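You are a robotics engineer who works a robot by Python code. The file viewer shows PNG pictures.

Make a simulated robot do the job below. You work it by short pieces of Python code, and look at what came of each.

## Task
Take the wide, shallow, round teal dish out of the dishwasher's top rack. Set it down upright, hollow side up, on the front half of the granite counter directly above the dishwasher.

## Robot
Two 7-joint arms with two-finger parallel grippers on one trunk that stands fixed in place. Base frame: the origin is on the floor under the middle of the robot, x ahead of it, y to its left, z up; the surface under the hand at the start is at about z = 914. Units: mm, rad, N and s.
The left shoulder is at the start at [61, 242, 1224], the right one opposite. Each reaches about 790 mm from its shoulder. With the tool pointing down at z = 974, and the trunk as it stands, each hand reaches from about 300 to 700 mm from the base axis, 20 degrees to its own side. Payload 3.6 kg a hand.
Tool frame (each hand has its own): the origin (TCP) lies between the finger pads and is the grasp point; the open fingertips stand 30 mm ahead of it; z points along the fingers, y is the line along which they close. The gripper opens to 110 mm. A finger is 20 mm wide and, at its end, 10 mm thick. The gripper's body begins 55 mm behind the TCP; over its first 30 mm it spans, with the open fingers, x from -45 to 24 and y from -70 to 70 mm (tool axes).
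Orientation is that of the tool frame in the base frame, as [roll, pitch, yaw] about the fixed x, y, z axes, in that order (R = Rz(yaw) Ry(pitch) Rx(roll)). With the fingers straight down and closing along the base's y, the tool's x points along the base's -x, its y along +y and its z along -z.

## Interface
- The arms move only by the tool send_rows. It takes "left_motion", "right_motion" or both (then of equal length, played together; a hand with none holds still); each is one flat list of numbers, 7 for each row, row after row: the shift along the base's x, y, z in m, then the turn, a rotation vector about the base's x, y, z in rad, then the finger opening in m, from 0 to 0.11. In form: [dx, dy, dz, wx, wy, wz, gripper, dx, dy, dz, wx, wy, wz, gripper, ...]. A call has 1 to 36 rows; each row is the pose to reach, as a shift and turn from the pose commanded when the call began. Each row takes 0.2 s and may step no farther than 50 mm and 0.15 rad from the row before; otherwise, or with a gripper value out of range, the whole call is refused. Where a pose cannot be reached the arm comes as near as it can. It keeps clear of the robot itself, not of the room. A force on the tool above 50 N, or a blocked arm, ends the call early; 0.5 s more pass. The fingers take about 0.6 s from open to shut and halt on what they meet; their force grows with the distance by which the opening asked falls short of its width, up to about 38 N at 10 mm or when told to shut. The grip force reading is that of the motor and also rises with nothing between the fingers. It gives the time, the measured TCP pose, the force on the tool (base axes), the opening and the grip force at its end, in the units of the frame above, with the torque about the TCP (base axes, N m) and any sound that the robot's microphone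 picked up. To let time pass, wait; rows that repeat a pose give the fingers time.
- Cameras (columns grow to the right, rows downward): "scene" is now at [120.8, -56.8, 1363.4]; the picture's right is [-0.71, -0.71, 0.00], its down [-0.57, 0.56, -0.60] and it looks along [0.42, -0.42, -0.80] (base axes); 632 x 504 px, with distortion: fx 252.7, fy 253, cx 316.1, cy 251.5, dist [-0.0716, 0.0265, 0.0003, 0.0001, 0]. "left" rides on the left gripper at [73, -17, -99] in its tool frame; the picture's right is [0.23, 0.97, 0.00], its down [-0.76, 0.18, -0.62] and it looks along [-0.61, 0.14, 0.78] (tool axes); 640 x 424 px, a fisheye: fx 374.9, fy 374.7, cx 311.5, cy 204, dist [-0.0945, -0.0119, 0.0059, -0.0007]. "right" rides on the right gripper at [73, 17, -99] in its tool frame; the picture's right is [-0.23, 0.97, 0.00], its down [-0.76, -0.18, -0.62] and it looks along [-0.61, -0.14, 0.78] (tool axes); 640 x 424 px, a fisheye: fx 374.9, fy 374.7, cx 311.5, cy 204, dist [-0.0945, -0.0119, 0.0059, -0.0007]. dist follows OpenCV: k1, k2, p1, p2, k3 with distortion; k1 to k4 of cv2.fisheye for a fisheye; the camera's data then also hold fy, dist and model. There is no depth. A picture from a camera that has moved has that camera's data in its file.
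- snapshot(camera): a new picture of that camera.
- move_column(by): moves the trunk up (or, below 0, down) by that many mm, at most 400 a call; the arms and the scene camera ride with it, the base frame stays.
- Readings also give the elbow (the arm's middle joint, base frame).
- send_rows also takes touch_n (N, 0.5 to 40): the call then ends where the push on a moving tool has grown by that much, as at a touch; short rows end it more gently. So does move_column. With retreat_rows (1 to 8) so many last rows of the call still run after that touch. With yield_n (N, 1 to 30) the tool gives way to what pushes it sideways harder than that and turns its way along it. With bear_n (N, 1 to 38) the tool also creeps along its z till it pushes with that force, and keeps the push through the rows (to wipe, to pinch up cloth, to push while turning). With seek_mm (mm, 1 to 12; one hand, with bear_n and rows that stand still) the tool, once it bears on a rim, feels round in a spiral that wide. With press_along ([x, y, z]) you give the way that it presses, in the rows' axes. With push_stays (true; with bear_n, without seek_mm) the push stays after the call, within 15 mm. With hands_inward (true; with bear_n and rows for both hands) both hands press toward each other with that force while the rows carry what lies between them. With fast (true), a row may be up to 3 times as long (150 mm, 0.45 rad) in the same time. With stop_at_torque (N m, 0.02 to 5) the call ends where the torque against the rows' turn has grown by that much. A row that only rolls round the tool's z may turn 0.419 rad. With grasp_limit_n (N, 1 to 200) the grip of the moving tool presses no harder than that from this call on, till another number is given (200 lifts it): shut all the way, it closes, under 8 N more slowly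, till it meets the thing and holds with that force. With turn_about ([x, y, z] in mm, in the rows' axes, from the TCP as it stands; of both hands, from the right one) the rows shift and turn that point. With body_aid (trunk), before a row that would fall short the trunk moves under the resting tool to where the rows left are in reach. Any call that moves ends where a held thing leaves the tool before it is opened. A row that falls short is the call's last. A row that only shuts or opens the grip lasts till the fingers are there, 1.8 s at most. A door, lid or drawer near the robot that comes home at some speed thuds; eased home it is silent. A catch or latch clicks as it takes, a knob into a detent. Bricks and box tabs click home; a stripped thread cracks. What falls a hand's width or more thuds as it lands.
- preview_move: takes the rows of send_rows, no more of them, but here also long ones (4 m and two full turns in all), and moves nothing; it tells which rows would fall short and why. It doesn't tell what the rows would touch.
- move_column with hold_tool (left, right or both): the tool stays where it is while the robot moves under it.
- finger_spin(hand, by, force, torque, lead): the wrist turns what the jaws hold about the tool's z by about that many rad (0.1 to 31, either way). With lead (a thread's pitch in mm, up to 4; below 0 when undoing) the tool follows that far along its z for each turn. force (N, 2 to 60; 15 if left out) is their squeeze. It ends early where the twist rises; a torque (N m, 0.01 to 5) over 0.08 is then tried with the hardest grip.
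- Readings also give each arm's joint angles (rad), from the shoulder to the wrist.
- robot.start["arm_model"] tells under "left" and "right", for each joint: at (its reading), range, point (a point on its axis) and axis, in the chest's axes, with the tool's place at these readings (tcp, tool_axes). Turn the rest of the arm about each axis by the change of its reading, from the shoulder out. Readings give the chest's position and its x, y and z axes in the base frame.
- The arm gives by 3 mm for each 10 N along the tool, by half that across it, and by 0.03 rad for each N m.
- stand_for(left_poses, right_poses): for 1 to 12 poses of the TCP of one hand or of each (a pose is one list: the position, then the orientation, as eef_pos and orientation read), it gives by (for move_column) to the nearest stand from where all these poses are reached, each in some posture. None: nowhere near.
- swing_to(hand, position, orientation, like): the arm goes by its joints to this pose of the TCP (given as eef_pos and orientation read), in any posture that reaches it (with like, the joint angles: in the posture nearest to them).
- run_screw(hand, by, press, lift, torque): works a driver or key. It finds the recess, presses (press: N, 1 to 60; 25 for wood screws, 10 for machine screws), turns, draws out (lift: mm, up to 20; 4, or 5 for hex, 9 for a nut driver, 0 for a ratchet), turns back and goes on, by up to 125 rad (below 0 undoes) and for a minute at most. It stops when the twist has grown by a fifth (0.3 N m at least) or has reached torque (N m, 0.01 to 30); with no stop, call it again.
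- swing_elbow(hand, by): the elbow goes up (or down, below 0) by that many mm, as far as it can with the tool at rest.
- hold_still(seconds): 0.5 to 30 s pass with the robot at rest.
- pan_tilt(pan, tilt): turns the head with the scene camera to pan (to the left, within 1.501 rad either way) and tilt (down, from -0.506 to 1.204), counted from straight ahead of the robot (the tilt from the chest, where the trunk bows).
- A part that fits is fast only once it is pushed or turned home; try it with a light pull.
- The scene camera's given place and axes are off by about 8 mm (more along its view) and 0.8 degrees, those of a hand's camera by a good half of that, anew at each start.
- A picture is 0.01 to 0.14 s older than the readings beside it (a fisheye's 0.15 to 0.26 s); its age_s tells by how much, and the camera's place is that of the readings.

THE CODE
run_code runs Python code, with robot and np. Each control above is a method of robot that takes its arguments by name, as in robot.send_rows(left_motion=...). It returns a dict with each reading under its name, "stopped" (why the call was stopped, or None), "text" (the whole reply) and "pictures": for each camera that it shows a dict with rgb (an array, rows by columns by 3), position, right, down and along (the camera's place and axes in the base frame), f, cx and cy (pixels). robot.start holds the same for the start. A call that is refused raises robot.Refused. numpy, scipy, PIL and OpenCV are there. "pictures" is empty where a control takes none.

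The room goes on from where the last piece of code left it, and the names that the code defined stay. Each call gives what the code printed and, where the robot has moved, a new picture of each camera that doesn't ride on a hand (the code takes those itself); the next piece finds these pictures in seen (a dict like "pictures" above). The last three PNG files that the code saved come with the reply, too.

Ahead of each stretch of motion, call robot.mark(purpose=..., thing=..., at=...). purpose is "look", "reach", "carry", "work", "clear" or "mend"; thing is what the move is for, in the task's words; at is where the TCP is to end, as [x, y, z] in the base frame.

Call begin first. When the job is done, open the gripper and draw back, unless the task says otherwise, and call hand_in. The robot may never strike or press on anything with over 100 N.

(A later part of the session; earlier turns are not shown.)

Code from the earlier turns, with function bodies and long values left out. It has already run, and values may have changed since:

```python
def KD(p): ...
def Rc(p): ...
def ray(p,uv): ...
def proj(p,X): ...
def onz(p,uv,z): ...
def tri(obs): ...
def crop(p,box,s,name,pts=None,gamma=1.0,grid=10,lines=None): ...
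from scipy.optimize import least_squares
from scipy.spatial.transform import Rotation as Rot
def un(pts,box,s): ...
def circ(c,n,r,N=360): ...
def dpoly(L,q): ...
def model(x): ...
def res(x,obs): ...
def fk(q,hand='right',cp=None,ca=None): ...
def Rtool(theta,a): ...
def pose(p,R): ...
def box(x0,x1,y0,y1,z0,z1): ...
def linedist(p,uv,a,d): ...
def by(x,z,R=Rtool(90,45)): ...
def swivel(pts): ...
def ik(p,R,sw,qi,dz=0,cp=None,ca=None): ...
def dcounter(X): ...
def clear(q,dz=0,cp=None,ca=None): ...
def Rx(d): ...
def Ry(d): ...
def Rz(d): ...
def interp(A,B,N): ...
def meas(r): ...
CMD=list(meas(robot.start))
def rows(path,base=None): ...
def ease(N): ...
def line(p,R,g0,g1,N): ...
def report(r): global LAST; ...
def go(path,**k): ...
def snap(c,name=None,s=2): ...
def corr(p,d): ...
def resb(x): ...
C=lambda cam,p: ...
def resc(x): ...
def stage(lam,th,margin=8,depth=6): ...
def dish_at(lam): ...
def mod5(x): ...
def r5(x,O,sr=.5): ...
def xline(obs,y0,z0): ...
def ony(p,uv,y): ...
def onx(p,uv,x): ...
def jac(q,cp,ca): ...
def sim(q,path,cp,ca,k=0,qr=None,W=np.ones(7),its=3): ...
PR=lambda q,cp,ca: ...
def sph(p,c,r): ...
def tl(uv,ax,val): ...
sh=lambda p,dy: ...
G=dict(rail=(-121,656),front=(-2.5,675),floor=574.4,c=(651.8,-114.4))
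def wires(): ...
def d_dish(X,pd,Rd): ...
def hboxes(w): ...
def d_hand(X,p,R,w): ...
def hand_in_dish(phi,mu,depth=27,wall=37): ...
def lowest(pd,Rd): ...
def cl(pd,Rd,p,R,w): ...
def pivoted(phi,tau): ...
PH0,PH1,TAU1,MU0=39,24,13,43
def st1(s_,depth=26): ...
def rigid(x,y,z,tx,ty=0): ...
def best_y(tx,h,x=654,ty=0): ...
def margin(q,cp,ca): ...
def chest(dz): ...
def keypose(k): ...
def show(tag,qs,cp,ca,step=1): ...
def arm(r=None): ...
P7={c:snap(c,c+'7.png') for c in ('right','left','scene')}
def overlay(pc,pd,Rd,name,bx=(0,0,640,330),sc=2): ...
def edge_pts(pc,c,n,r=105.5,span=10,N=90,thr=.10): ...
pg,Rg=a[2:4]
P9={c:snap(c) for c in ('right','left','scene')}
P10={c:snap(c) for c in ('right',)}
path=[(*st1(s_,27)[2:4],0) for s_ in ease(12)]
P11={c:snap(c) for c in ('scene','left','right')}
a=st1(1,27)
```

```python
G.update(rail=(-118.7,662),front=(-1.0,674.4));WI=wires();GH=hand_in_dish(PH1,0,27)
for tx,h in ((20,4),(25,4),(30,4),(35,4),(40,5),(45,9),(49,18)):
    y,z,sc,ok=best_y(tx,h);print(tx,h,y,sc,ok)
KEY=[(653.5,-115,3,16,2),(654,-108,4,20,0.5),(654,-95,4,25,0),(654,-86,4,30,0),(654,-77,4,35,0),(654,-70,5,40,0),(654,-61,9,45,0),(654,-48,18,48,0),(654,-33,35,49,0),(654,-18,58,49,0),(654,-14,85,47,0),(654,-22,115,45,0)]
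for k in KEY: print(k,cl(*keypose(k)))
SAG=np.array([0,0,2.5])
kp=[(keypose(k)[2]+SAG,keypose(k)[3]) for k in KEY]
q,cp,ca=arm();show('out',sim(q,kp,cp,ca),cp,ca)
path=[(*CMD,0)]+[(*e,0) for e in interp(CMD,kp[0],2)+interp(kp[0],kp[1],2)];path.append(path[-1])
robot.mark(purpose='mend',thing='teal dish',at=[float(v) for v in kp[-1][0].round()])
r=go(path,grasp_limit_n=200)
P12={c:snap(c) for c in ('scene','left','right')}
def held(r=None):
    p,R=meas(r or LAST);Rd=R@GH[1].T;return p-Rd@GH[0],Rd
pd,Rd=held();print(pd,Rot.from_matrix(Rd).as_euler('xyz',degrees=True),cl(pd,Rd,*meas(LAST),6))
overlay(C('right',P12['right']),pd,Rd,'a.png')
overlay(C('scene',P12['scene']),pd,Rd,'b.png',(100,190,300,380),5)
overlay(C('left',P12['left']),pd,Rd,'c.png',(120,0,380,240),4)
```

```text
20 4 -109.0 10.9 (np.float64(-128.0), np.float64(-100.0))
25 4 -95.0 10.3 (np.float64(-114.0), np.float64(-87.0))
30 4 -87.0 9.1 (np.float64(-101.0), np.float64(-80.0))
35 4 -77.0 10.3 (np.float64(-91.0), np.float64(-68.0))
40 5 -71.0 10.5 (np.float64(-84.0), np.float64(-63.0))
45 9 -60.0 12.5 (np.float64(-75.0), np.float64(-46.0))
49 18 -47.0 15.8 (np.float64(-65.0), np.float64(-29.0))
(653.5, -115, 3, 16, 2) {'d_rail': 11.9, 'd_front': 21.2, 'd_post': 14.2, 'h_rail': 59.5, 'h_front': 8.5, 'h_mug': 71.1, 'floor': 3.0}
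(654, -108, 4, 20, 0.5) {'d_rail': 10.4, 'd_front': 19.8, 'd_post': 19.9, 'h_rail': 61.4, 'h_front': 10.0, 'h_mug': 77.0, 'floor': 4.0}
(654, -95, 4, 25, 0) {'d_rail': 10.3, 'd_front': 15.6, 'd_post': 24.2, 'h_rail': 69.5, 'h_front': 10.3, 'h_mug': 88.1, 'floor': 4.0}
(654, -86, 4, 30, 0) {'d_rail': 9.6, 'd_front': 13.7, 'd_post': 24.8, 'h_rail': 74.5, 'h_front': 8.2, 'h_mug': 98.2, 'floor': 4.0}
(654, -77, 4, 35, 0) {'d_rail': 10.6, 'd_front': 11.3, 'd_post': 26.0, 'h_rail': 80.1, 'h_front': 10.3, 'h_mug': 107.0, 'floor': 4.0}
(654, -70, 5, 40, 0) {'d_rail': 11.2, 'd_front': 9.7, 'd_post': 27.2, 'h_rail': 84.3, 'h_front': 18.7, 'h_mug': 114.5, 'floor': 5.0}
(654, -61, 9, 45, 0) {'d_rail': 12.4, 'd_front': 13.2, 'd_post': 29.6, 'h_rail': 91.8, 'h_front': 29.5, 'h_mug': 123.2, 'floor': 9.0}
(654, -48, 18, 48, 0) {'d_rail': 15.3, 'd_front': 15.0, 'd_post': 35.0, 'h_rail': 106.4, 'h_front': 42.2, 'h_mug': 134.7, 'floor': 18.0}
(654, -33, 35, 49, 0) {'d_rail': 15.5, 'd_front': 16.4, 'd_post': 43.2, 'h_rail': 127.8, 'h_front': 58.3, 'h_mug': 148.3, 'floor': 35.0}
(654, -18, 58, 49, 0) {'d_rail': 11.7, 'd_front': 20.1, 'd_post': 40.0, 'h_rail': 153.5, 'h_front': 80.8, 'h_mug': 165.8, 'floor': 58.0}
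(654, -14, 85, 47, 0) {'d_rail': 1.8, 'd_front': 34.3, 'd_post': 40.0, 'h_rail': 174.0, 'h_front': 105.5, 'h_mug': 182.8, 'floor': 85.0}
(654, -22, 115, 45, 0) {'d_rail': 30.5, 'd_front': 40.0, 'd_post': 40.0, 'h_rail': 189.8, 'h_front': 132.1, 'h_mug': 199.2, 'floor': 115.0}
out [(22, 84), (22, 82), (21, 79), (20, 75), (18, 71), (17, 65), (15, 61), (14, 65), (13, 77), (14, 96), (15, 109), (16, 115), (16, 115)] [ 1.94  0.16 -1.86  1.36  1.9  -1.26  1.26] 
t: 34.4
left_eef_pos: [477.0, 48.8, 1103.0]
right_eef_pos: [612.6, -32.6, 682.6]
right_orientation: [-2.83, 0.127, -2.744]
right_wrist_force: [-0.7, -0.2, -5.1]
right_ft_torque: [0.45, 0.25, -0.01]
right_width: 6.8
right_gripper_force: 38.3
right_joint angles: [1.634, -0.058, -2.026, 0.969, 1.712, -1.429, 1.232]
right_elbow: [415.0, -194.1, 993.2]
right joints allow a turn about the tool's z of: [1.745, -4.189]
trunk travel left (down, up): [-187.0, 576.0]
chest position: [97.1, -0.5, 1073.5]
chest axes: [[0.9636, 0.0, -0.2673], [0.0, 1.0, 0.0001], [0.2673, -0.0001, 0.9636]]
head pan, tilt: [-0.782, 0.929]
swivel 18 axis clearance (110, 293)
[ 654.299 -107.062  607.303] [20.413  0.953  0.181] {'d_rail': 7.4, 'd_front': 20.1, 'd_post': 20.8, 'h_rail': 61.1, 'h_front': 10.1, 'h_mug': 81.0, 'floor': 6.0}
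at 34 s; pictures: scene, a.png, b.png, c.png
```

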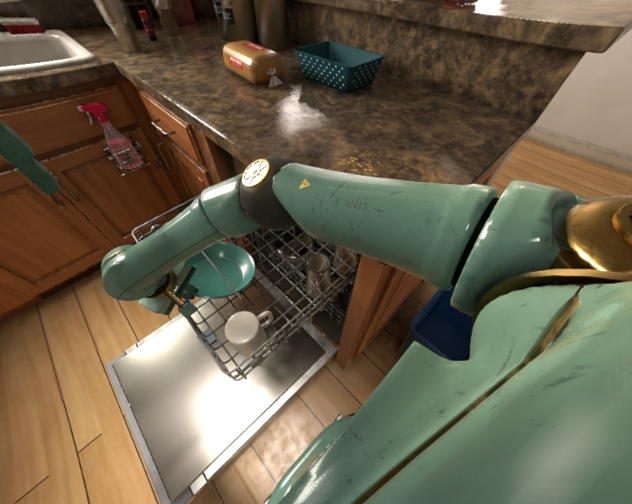

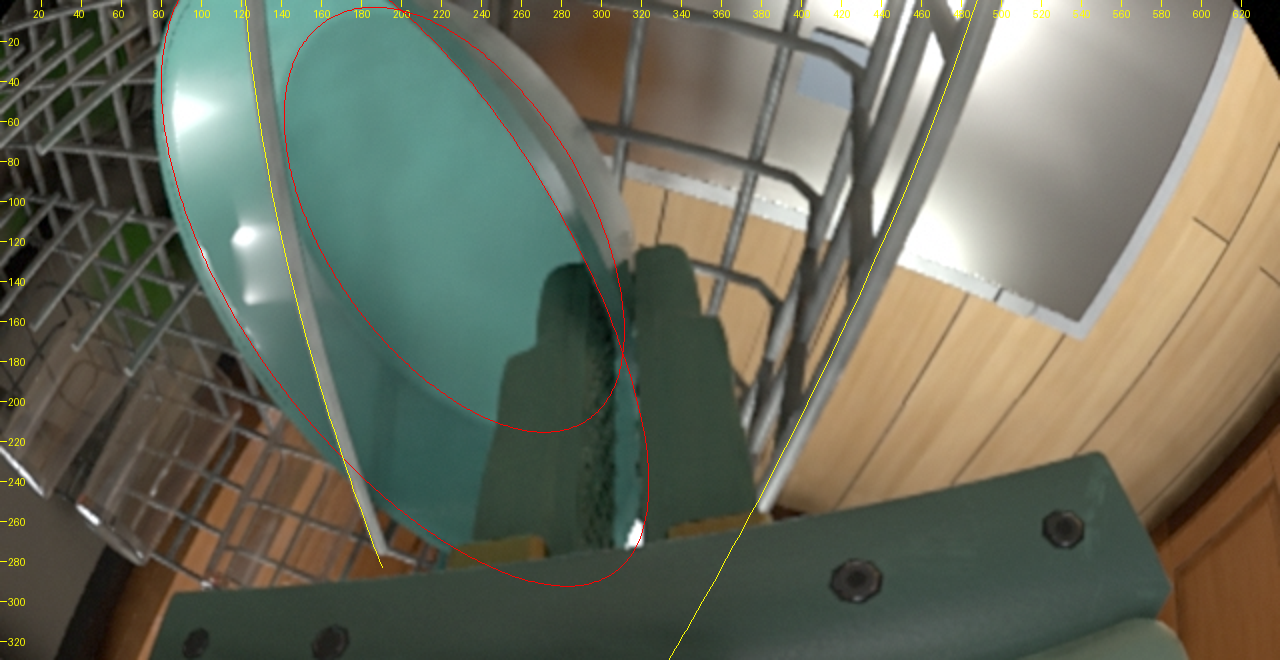

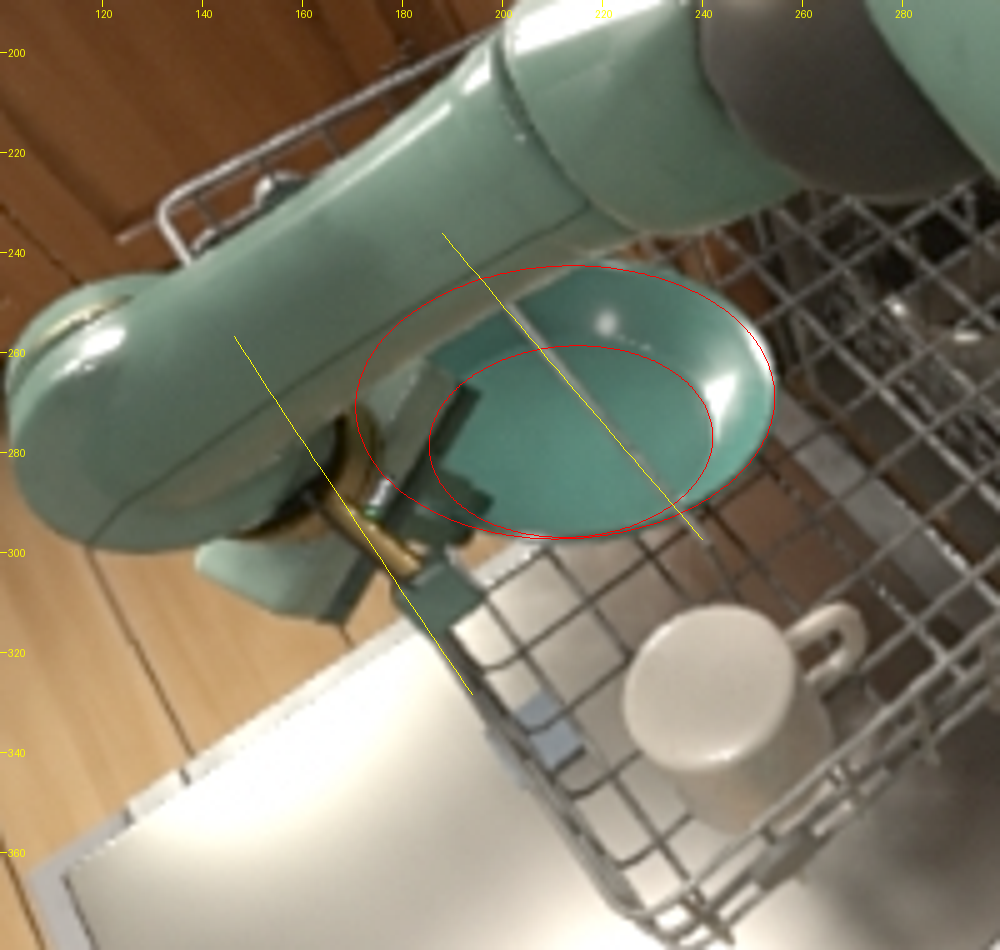

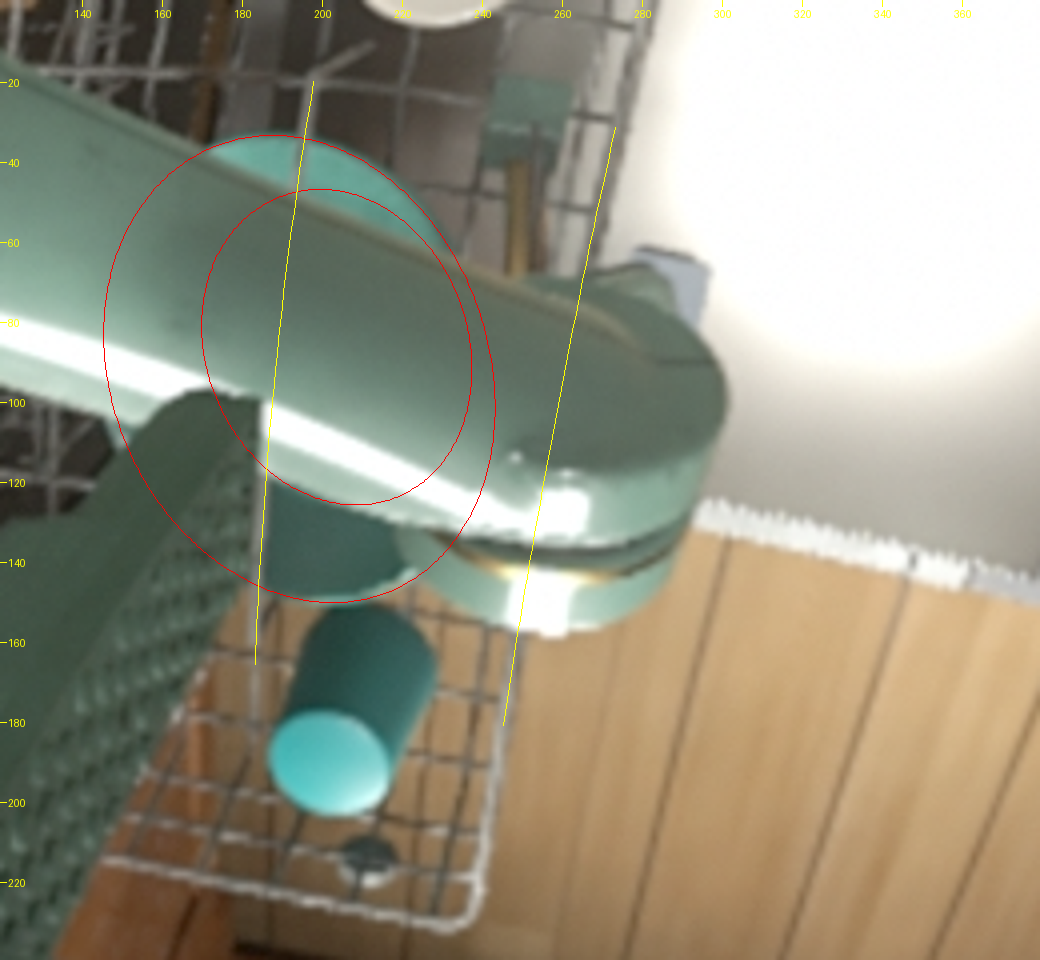

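```python
KEY=[(654,-108,4,20,0.5),(654,-95,4,25,0),(654,-86,4,30,0),(654,-77,4,35,0),(654,-70,5,40,0),(654,-60,9,45,0),(654,-47,18,48,0),(654,-31,35,49,0),(654,-12,58,49,0),(654,0,82,48,0),(654,-4,112,45,0)]
for k in KEY[-4:]: print(k,cl(*keypose(k)))
kp=[keypose(k)[2:4] for k in KEY];kp[0]=tuple(CMD)
path=[(*e,0) for i in range(1,len(kp)) for e in interp(kp[i-1],kp[i],2)]
q,cp,ca=arm();show('out',sim(q,[p[:2] for p in path],cp,ca),cp,ca,2)
print(robot.preview_move(right_motion=rows(path))['text'])
robot.mark(purpose='mend',thing='teal dish',at=[float(v) for v in kp[-1][0].round()])
r=go(path,touch_n=5)
P13={c:snap(c) for c in ('scene','left','right')}
pd,Rd=held();print(pd,Rot.from_matrix(Rd).as_euler('xyz',degrees=True),cl(pd,Rd,*meas(LAST),6))
overlay(C('right',P13['right']),pd,Rd,'a.png')
overlay(C('scene',P13['scene']),pd,Rd,'b.png',(60,140,360,390),4)
overlay(C('left',P13['left']),pd,Rd,'c.png',(100,0,400,280),4)
```

```text
(654, -31, 35, 49, 0) {'d_rail': 17.0, 'd_front': 14.9, 'd_post': 44.3, 'h_rail': 129.5, 'h_front': 58.0, 'h_mug': 149.0, 'floor': 35.0}
(654, -12, 58, 49, 0) {'d_rail': 16.2, 'd_front': 15.6, 'd_post': 40.0, 'h_rail': 158.3, 'h_front': 81.4, 'h_mug': 168.2, 'floor': 58.0}
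(654, 0, 82, 48, 0) {'d_rail': 13.9, 'd_front': 22.2, 'd_post': 40.0, 'h_rail': 182.6, 'h_front': 106.1, 'h_mug': 187.1, 'floor': 82.0}
(654, -4, 112, 45, 0) {'d_rail': 31.4, 'd_front': 40.0, 'd_post': 40.0, 'h_rail': 199.7, 'h_front': 131.2, 'h_mug': 203.7, 'floor': 112.0}
out [(18, 70), (16, 64), (15, 60), (13, 55), (12, 51), (10, 51), (9, 59), (9, 75), (10, 92), (11, 107), (12, 110)] [ 1.88  0.12 -1.8   1.31  1.86 -1.31  1.28] 
every row is in reach
t: 41.9
left_eef_pos: [477.0, 49.0, 1102.9]
right_eef_pos: [611.3, 34.4, 840.0]
right_orientation: [3.044, 0.29, -2.837]
right_wrist_force: [-0.9, -0.5, -5.5]
right_ft_torque: [0.29, 0.3, 0.0]
right_width: 6.8
right_gripper_force: 38.4
right_joint angles: [1.883, 0.117, -1.794, 1.304, 1.866, -1.309, 1.274]
right_elbow: [428.6, -251.0, 1073.2]
right joints allow a turn about the tool's z of: [2.094, -4.363]
trunk travel left (down, up): [-187.0, 576.0]
chest position: [97.0, -0.3, 1073.7]
chest axes: [[0.9637, 0.0, -0.2671], [0.0, 1.0, -0.0001], [0.2671, 0.0001, 0.9637]]
head pan, tilt: [-0.782, 0.929]
swivel 12 axis clearance (166, 302)
[653.776  -2.141 740.936] [45.133  0.146  0.028] {'d_rail': 32.9, 'd_front': 40.0, 'd_post': 40.0, 'h_rail': 201.4, 'h_front': 132.7, 'h_mug': 205.1, 'floor': 113.0}
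at 42 s; pictures: scene, a.png, b.png, c.png
```

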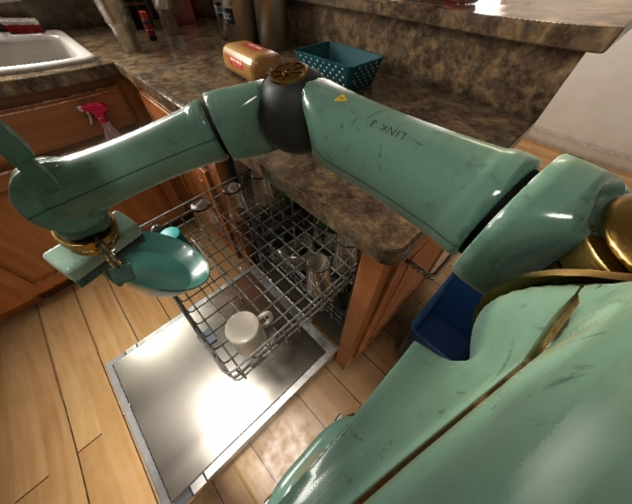

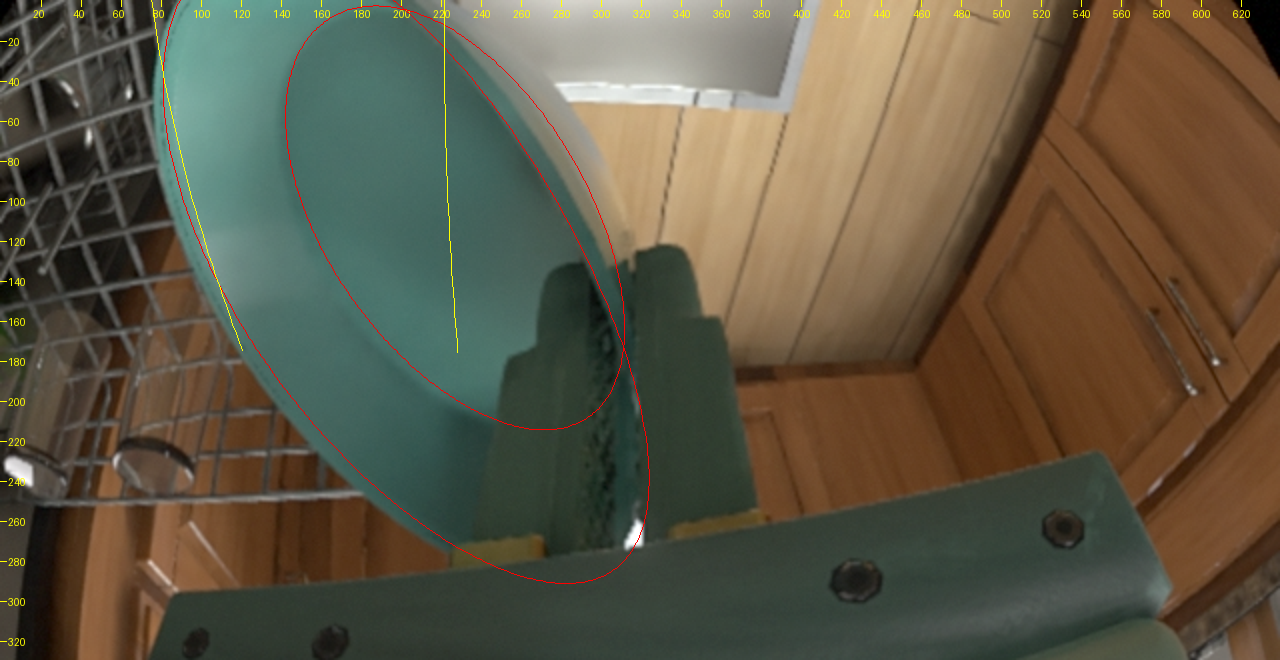

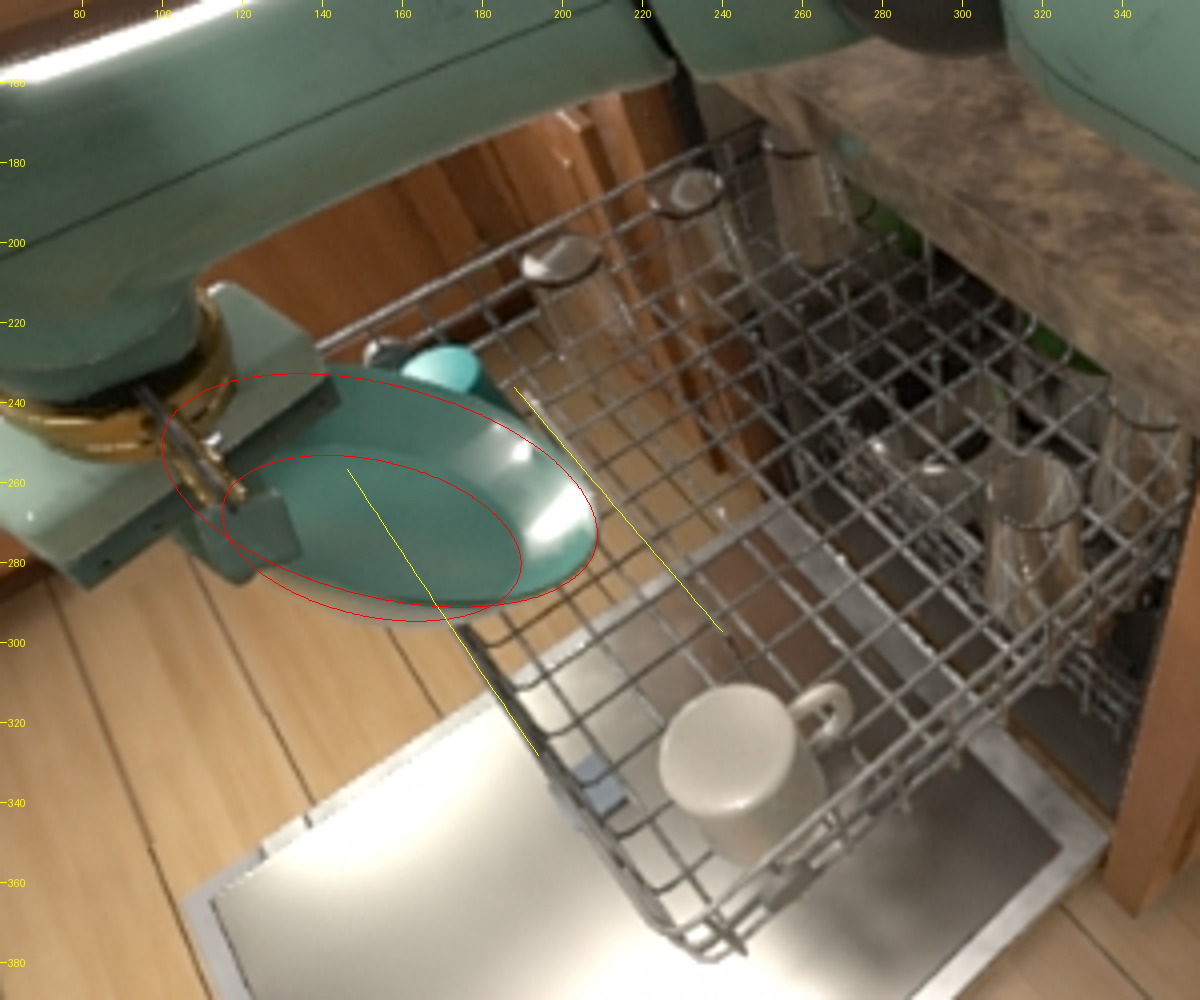

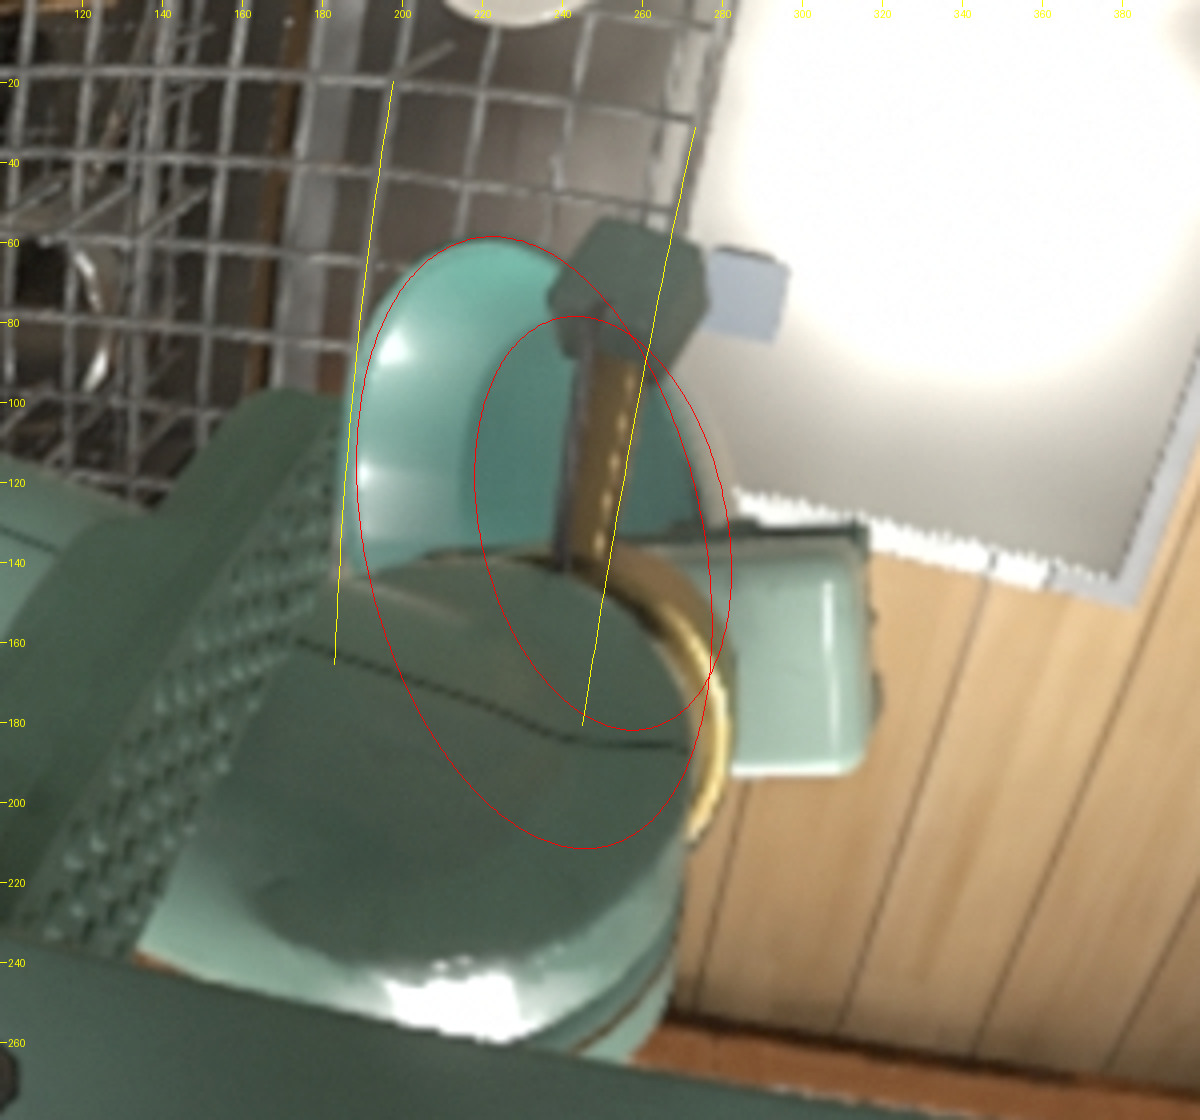

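```python
p,R=meas(LAST);pd,Rd=held();n=Rd[:,2]
pr=C('right',P13['right']);ps=C('scene',P13['scene']);pl=C('left',P13['left'])
O=[(pr,'r',np.r_[edge_pts(pr,pd+41.7*n,n)]),(ps,'r',un([(350,367),(510,420),(570,470),(598,530),(570,585),(500,606)],(60,140),4)),(pl,'r',un([(490,236),(420,262),(365,335),(346,400)],(100,0),4))]
def rin(x):
    ph,Rh,_=hand_in_dish(PH1,0,x[0],x[1]);Rh=Rh@Ry(x[2]);Rd=R@Rh.T;pd=p-Rd@ph;n=Rd[:,2];Cc=circ(pd+41.7*n,n,105.5)
    return np.concatenate([dpoly(proj(c_,Cc),q) for c_,_,q in O]+[[(x[0]-27)/1,x[2]/1]])
fi=least_squares(rin,[27,36,0.1],loss='soft_l1');print(fi.x,np.median(np.abs(fi.fun)),len(O[0][2]))
ph,Rh,_=hand_in_dish(PH1,0,*fi.x[:2]);GH=(ph,Rh@Ry(fi.x[2]))
from scipy.interpolate import BSpline
pd,Rd=held();Rd0=CMD[1]@GH[1].T;pd0=CMD[0]-Rd0@GH[0]
TGT=np.array([645,-432,914.])
ctrl=np.array([pd0,[662,-50,790],[662,-100,930],[655,-170,1000],[646,-420,995],TGT+[0,0,25]])
sp=BSpline([0,0,0,0,1/3,2/3,1,1,1,1],ctrl,3);uu=np.linspace(0,1,400);XX=sp(uu);ss=np.r_[0,np.cumsum(np.linalg.norm(np.diff(XX,axis=0),axis=1))];ss/=ss[-1]
rv0=Rot.from_matrix(Rd0).as_rotvec();carry=[];dd=[]
for s_ in ease(24):
    pdd=sp(np.interp(s_,ss,uu));f_=s_*s_*(3-2*s_);Rdd=Rot.from_rotvec(rv0*(1-f_)).as_matrix()
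    carry.append((pdd+Rdd@GH[0],Rdd@GH[1],0));n=Rdd[:,2];dd.append(round(dcounter(np.r_[circ(pdd+42*n,n,106),circ(pdd,n,75),circ(pdd,n,40)]).min()))
print('dish-counter',dd)
q,cp,ca=arm();qs=sim(q,[c_[:2] for c_ in carry],cp,ca);show('carry',qs,cp,ca,3)
pLn=np.array(LAST['left_eef_pos']);RLn=Rot.from_euler('xyz',LAST['left_orientation']).as_matrix()
def dleft(q):
    t,T,pts,axs=fk(q,cp=cp,ca=ca);s_=np.linspace(0,280,29)
    return round(d_hand(pts[5]-np.outer(s_,axs[4]),pLn,RLn,110)+2.7-38)
print('left hand',[dleft(x) for x in [q]+qs])
print(robot.preview_move(right_motion=rows(carry))['text'],carry[-1][0])
S7=C('scene',P7['scene']);print('basket,bread',onz(S7,[(348,92),(304,77),(274,87),(256,84)],914).round(),'back',onz(S7,[(530,128),(440,95)],914).round())
```

```text
[23.399 34.368  0.948] 0.2355146875648791 32
dish-counter [245, 238, 226, 209, 188, 163, 135, 106, 82, 64, 51, 60, 50, 58, 65, 69, 70, 68, 62, 54, 44, 34, 27, 25]
carry [(12, 111), (12, 116), (14, 128), (20, 142), (25, 147), (25, 147), (22, 146), (19, 143), (19, 143)] [ 2.31  0.72 -2.02  1.65  2.08 -2.09  1.13] 
left hand [40, 41, 40, 39, 39, 41, 43, 44, 41, 35, 34, 37, 46, 56, 68, 83, 100, 119, 139, 155, 168, 178, 184, 186, 187]
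every row is in reach [ 601.509 -334.318  985.949]
basket,bread [[ 707. -681.  914.]
 [ 886. -673.  914.]
 [ 888. -552.  914.]
 [ 948. -529.  914.]] back [[ 262. -852.  914.]
 [ 513. -864.  914.]]
at 42 s; pictures: scene
```

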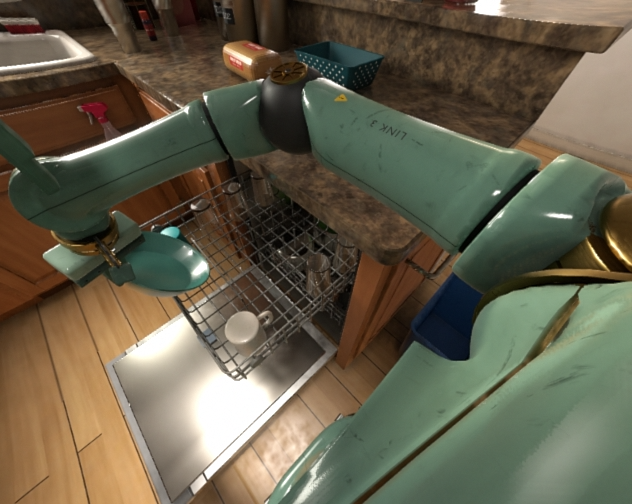

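```python
robot.mark(purpose='carry',thing='teal dish',at=[float(v) for v in (TGT+GH[0]).round()])
r=go(carry)
P14={c:snap(c) for c in ('scene','left','right')}
pd,Rd=held();print(pd,Rot.from_matrix(Rd).as_euler('xyz',degrees=True))
overlay(C('right',P14['right']),pd,Rd,'a.png')
overlay(C('scene',P14['scene']),pd,Rd,'b.png',(170,0,420,200),5)
overlay(C('left',P14['left']),pd,Rd,'c.png',(0,0,320,424),3)
```

```text
t: 47.2
left_eef_pos: [476.9, 48.5, 1103.0]
right_eef_pos: [602.1, -333.9, 984.4]
right_orientation: [-2.549, -0.009, -2.727]
right_wrist_force: [0.4, -0.1, -5.6]
right_ft_torque: [0.52, 0.21, -0.01]
right_width: 6.8
right_gripper_force: 38.2
right_joint angles: [2.313, 0.721, -2.014, 1.648, 2.079, -2.08, 1.119]
right_elbow: [344.1, -430.2, 1171.4]
right joints allow a turn about the tool's z of: [2.094, -4.538]
trunk travel left (down, up): [-187.0, 576.0]
chest position: [96.9, -0.7, 1073.7]
chest axes: [[0.9637, 0.0001, -0.267], [0.0, 1.0, 0.0003], [0.267, -0.0003, 0.9637]]
head pan, tilt: [-0.782, 0.929]
swivel 19 axis clearance (234, 71)
[ 646.138 -430.959  936.676] [ 0.49  -0.078  0.284]
at 47 s; pictures: scene, a.png, b.png, c.png
```

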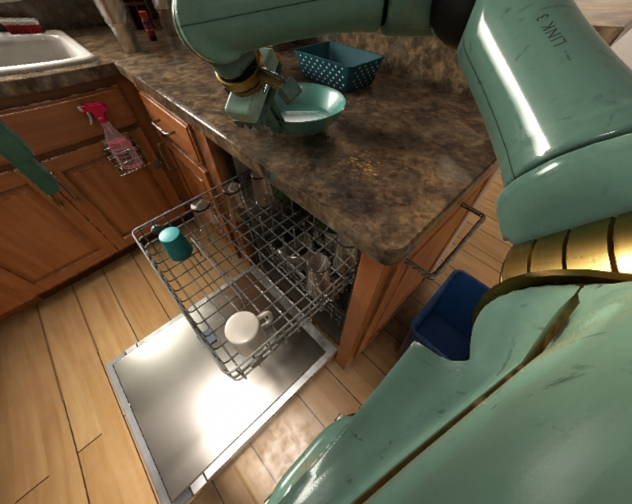

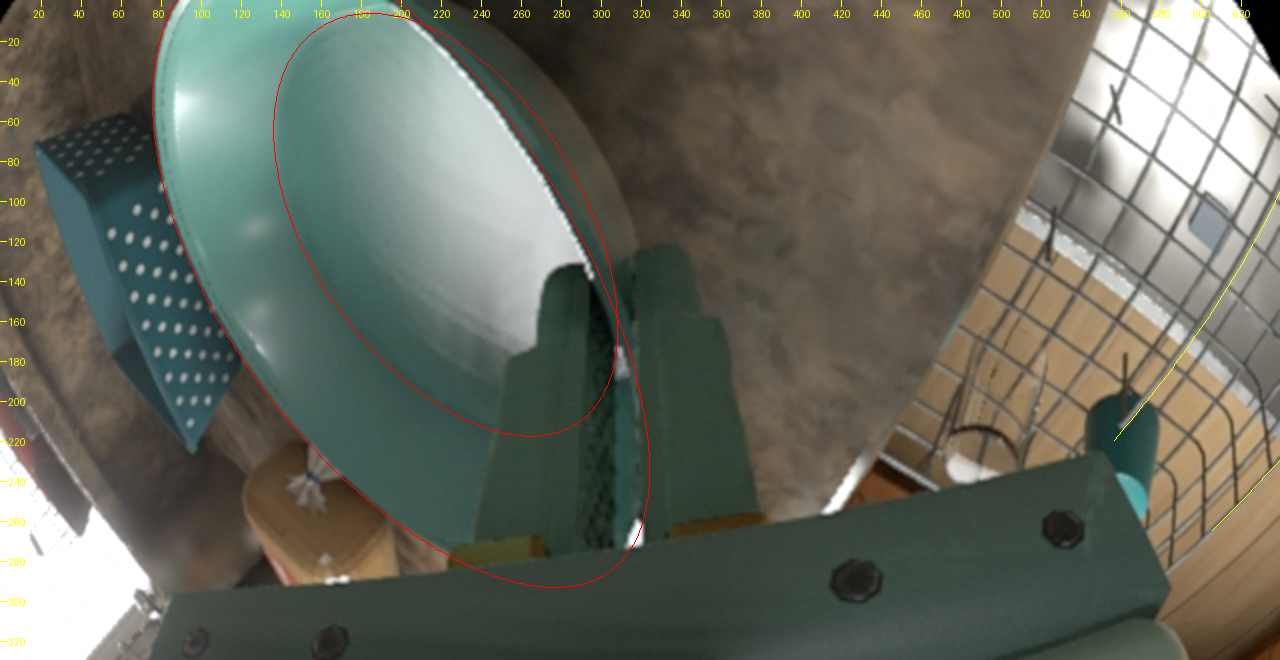

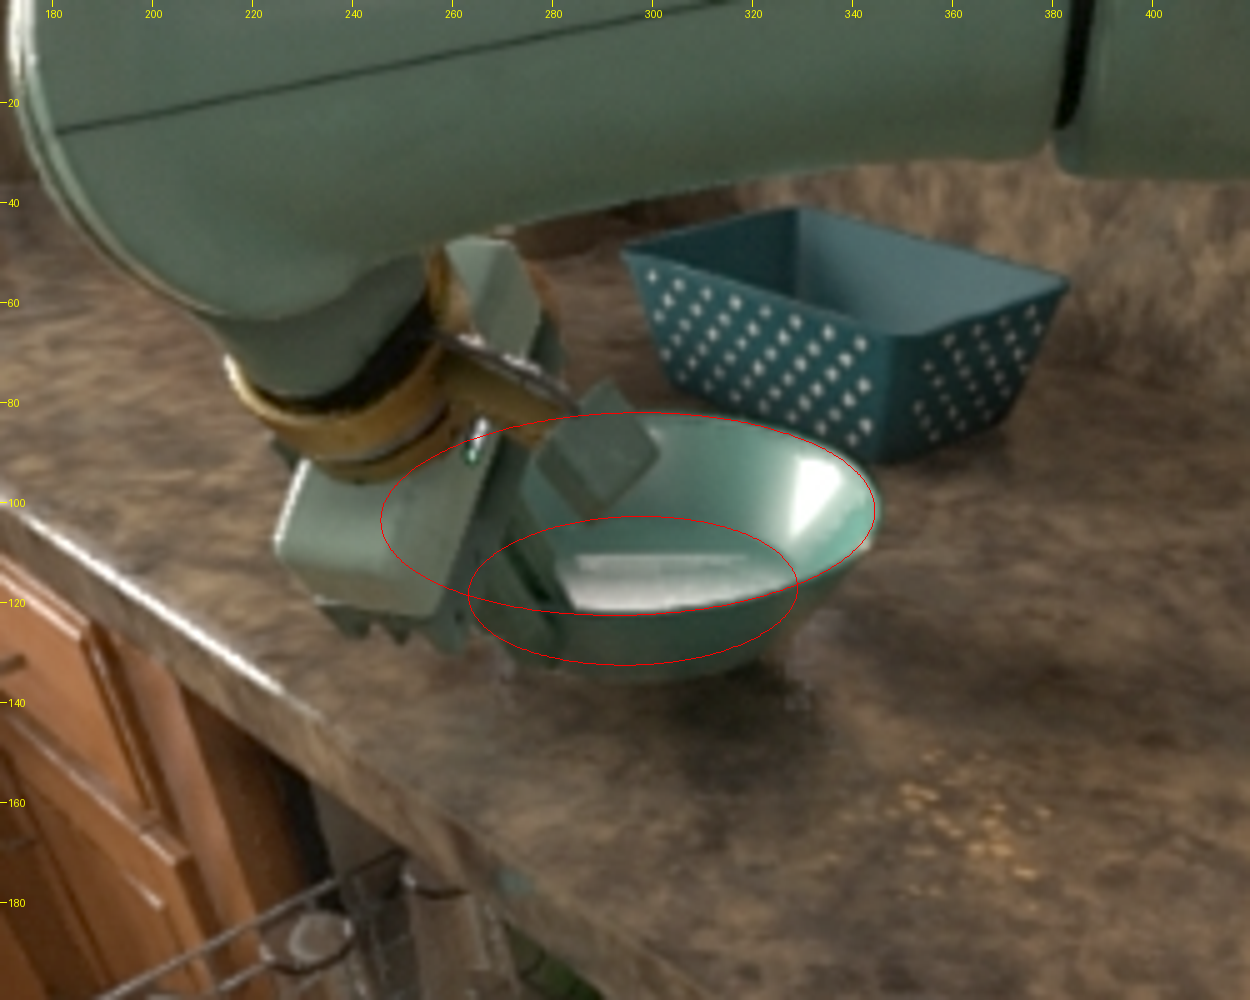

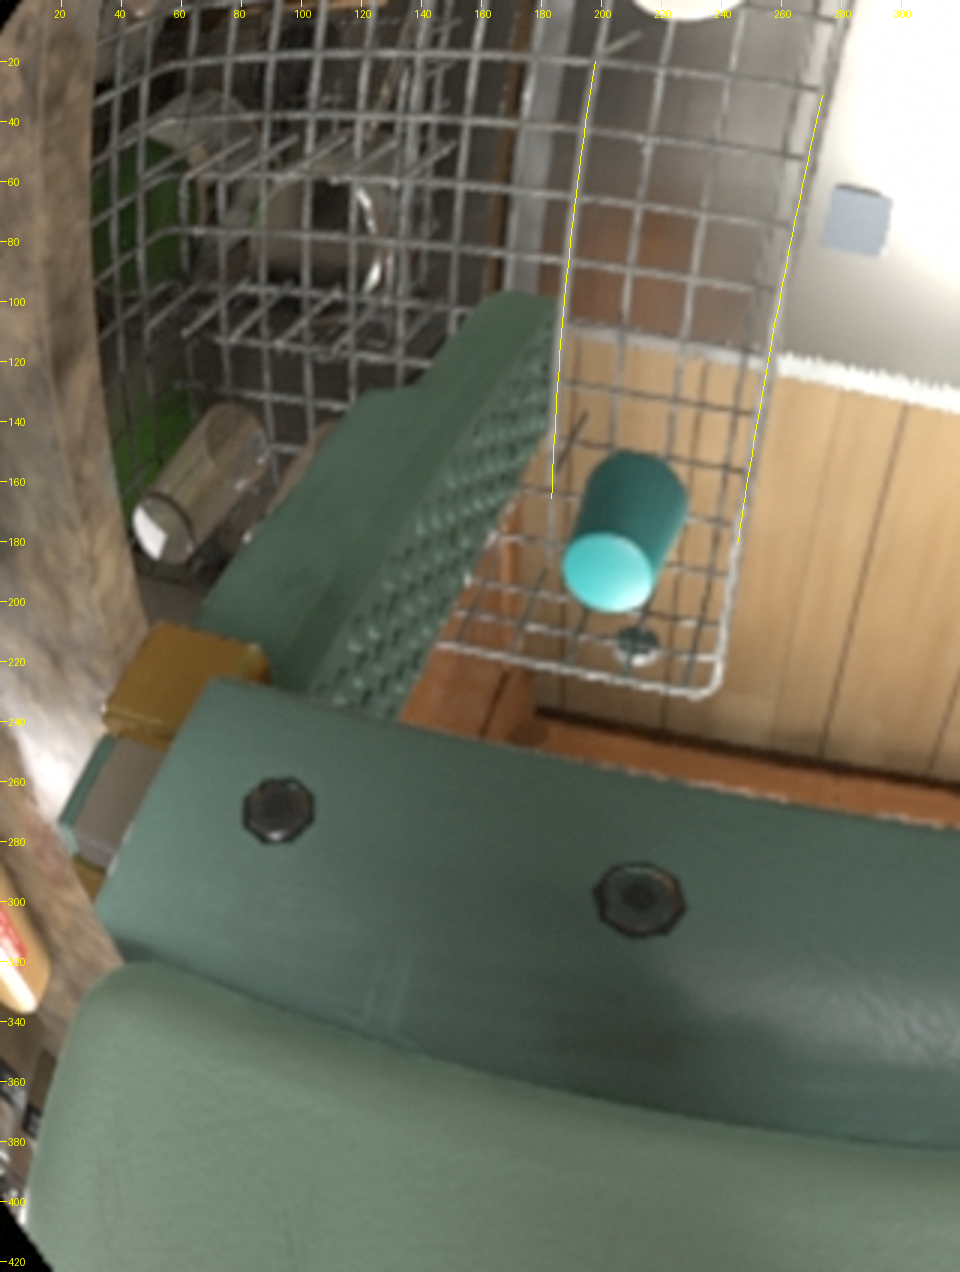

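```python
p0,R0=CMD
path=[(p0-[0,0,d],R0,0) for d in (4,9,14,17,19,20.5,22,23.5,25,26.5,28,29.5,31)]
r=go(path,touch_n=4)
pd,Rd=held();print(pd,Rot.from_matrix(Rd).as_euler('xyz',degrees=True))
P15={c:snap(c) for c in ('scene','right')}
crop(P15['scene'],(200,40,400,190),6,'b.png',gamma=.7)
```

```text
t: 49.9
left_eef_pos: [476.7, 48.5, 1103.0]
right_eef_pos: [601.4, -334.5, 961.2]
right_orientation: [-2.537, -0.014, -2.728]
right_wrist_force: [-0.5, -0.4, -3.4]
right_ft_torque: [0.36, 0.17, -0.01]
right_width: 6.8
right_gripper_force: 37.7
right_joint angles: [2.267, 0.723, -2.025, 1.665, 2.023, -2.047, 1.138]
right_elbow: [349.7, -428.3, 1162.5]
right joints allow a turn about the tool's z of: [2.094, -4.538]
trunk travel left (down, up): [-188.0, 575.0]
chest position: [96.7, -0.8, 1073.7]
chest axes: [[0.9637, 0.0001, -0.2668], [0.0, 1.0, 0.0004], [0.2668, -0.0004, 0.9637]]
head pan, tilt: [-0.782, 0.929]
stopped in row 11 (right hand): the force on the tool changed by as much as was asked; the commanded pose now lies on the row's line, as far along as the tool got
swivel 19 axis clearance (210, 47)
[ 645.366 -432.209  914.753] [-0.254 -0.089  0.236]
at 50 s; pictures: scene, b.png
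```

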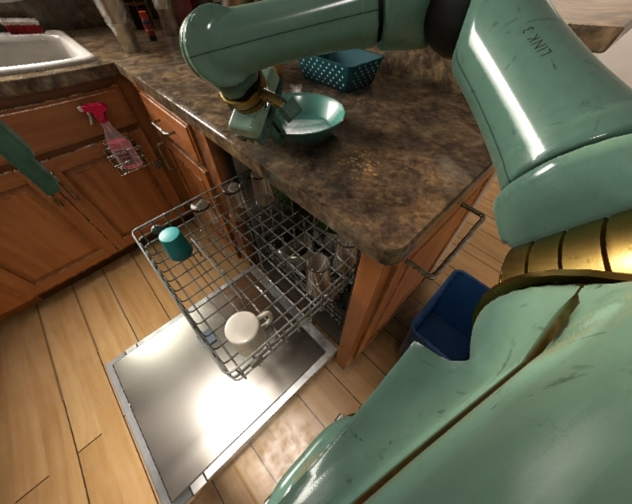

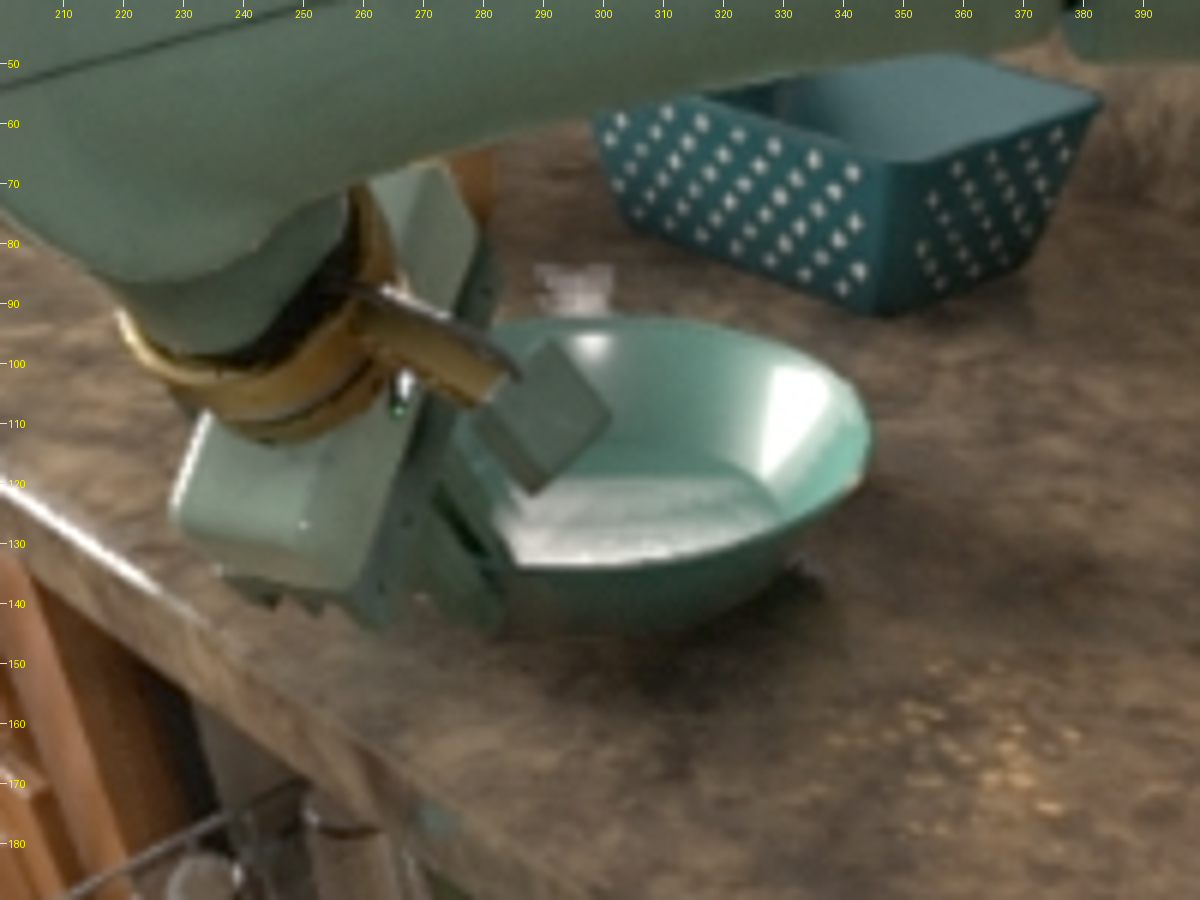

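```python
p0,R0=CMD;z=R0[:,2];end=p0-z*110+[0,0,25]
robot.mark(purpose='clear',thing='teal dish',at=[float(v) for v in end.round()])
path=[(p0-[0,0,.6],R0,24)]*3
for s_ in ease(10):
    d=110*s_;k=max(0,(d-35)/75)
    path.append((p0-z*d+[0,0,25*k*k],R0,24+56*k))
path.append(path[-1])
print(robot.preview_move(right_motion=rows(path))['text'])
r=go(path)
P16={c:snap(c,c+'16.png') for c in ('scene','right')}
ps=C('scene',P16['scene']);pr=C('right',P16['right'])
overlay(ps,np.array([645.4,-432.2,914]),np.eye(3),'b.png',(200,40,400,190),6)
O=[(c_,'r',edge_pts(c_,np.array([645.4,-432.2,955.7]),np.array([0,0,1.]))) for c_ in (pr,)]
print(len(O[0][2]))
f=least_squares(r5,[645,-432,956,0,0,105,36,74],args=(O,),loss='soft_l1',f_scale=.7);print(f.x,np.median(np.abs(f.fun)))
```

```text
every row is in reach
t: 53.3
left_eef_pos: [476.4, 48.7, 1103.2]
right_eef_pos: [578.7, -276.4, 1076.0]
right_orientation: [-2.549, -0.017, -2.731]
right_wrist_force: [-0.6, 0.3, 0.6]
right_ft_torque: [0.01, 0.0, 0.0]
right_width: 78.1
right_gripper_force: 0.1
right_joint angles: [2.545, 0.56, -2.054, 1.611, 2.416, -2.225, 1.223]
right_elbow: [335.8, -385.6, 1238.5]
right joints allow a turn about the tool's z of: [2.094, -4.712]
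trunk travel left (down, up): [-188.0, 575.0]
chest position: [96.4, -0.1, 1075.0]
chest axes: [[0.9638, 0.0, -0.2666], [0.0, 1.0, 0.0001], [0.2666, -0.0001, 0.9638]]
head pan, tilt: [-0.782, 0.929]
swivel 27 axis clearance (330, 164)
57
[ 642.17  -428.107  958.105    0.001    0.     105.05    36.      74.   ] 0.21248399520928757
at 53 s; pictures: scene, scene16.png, right16.png, b.png
```

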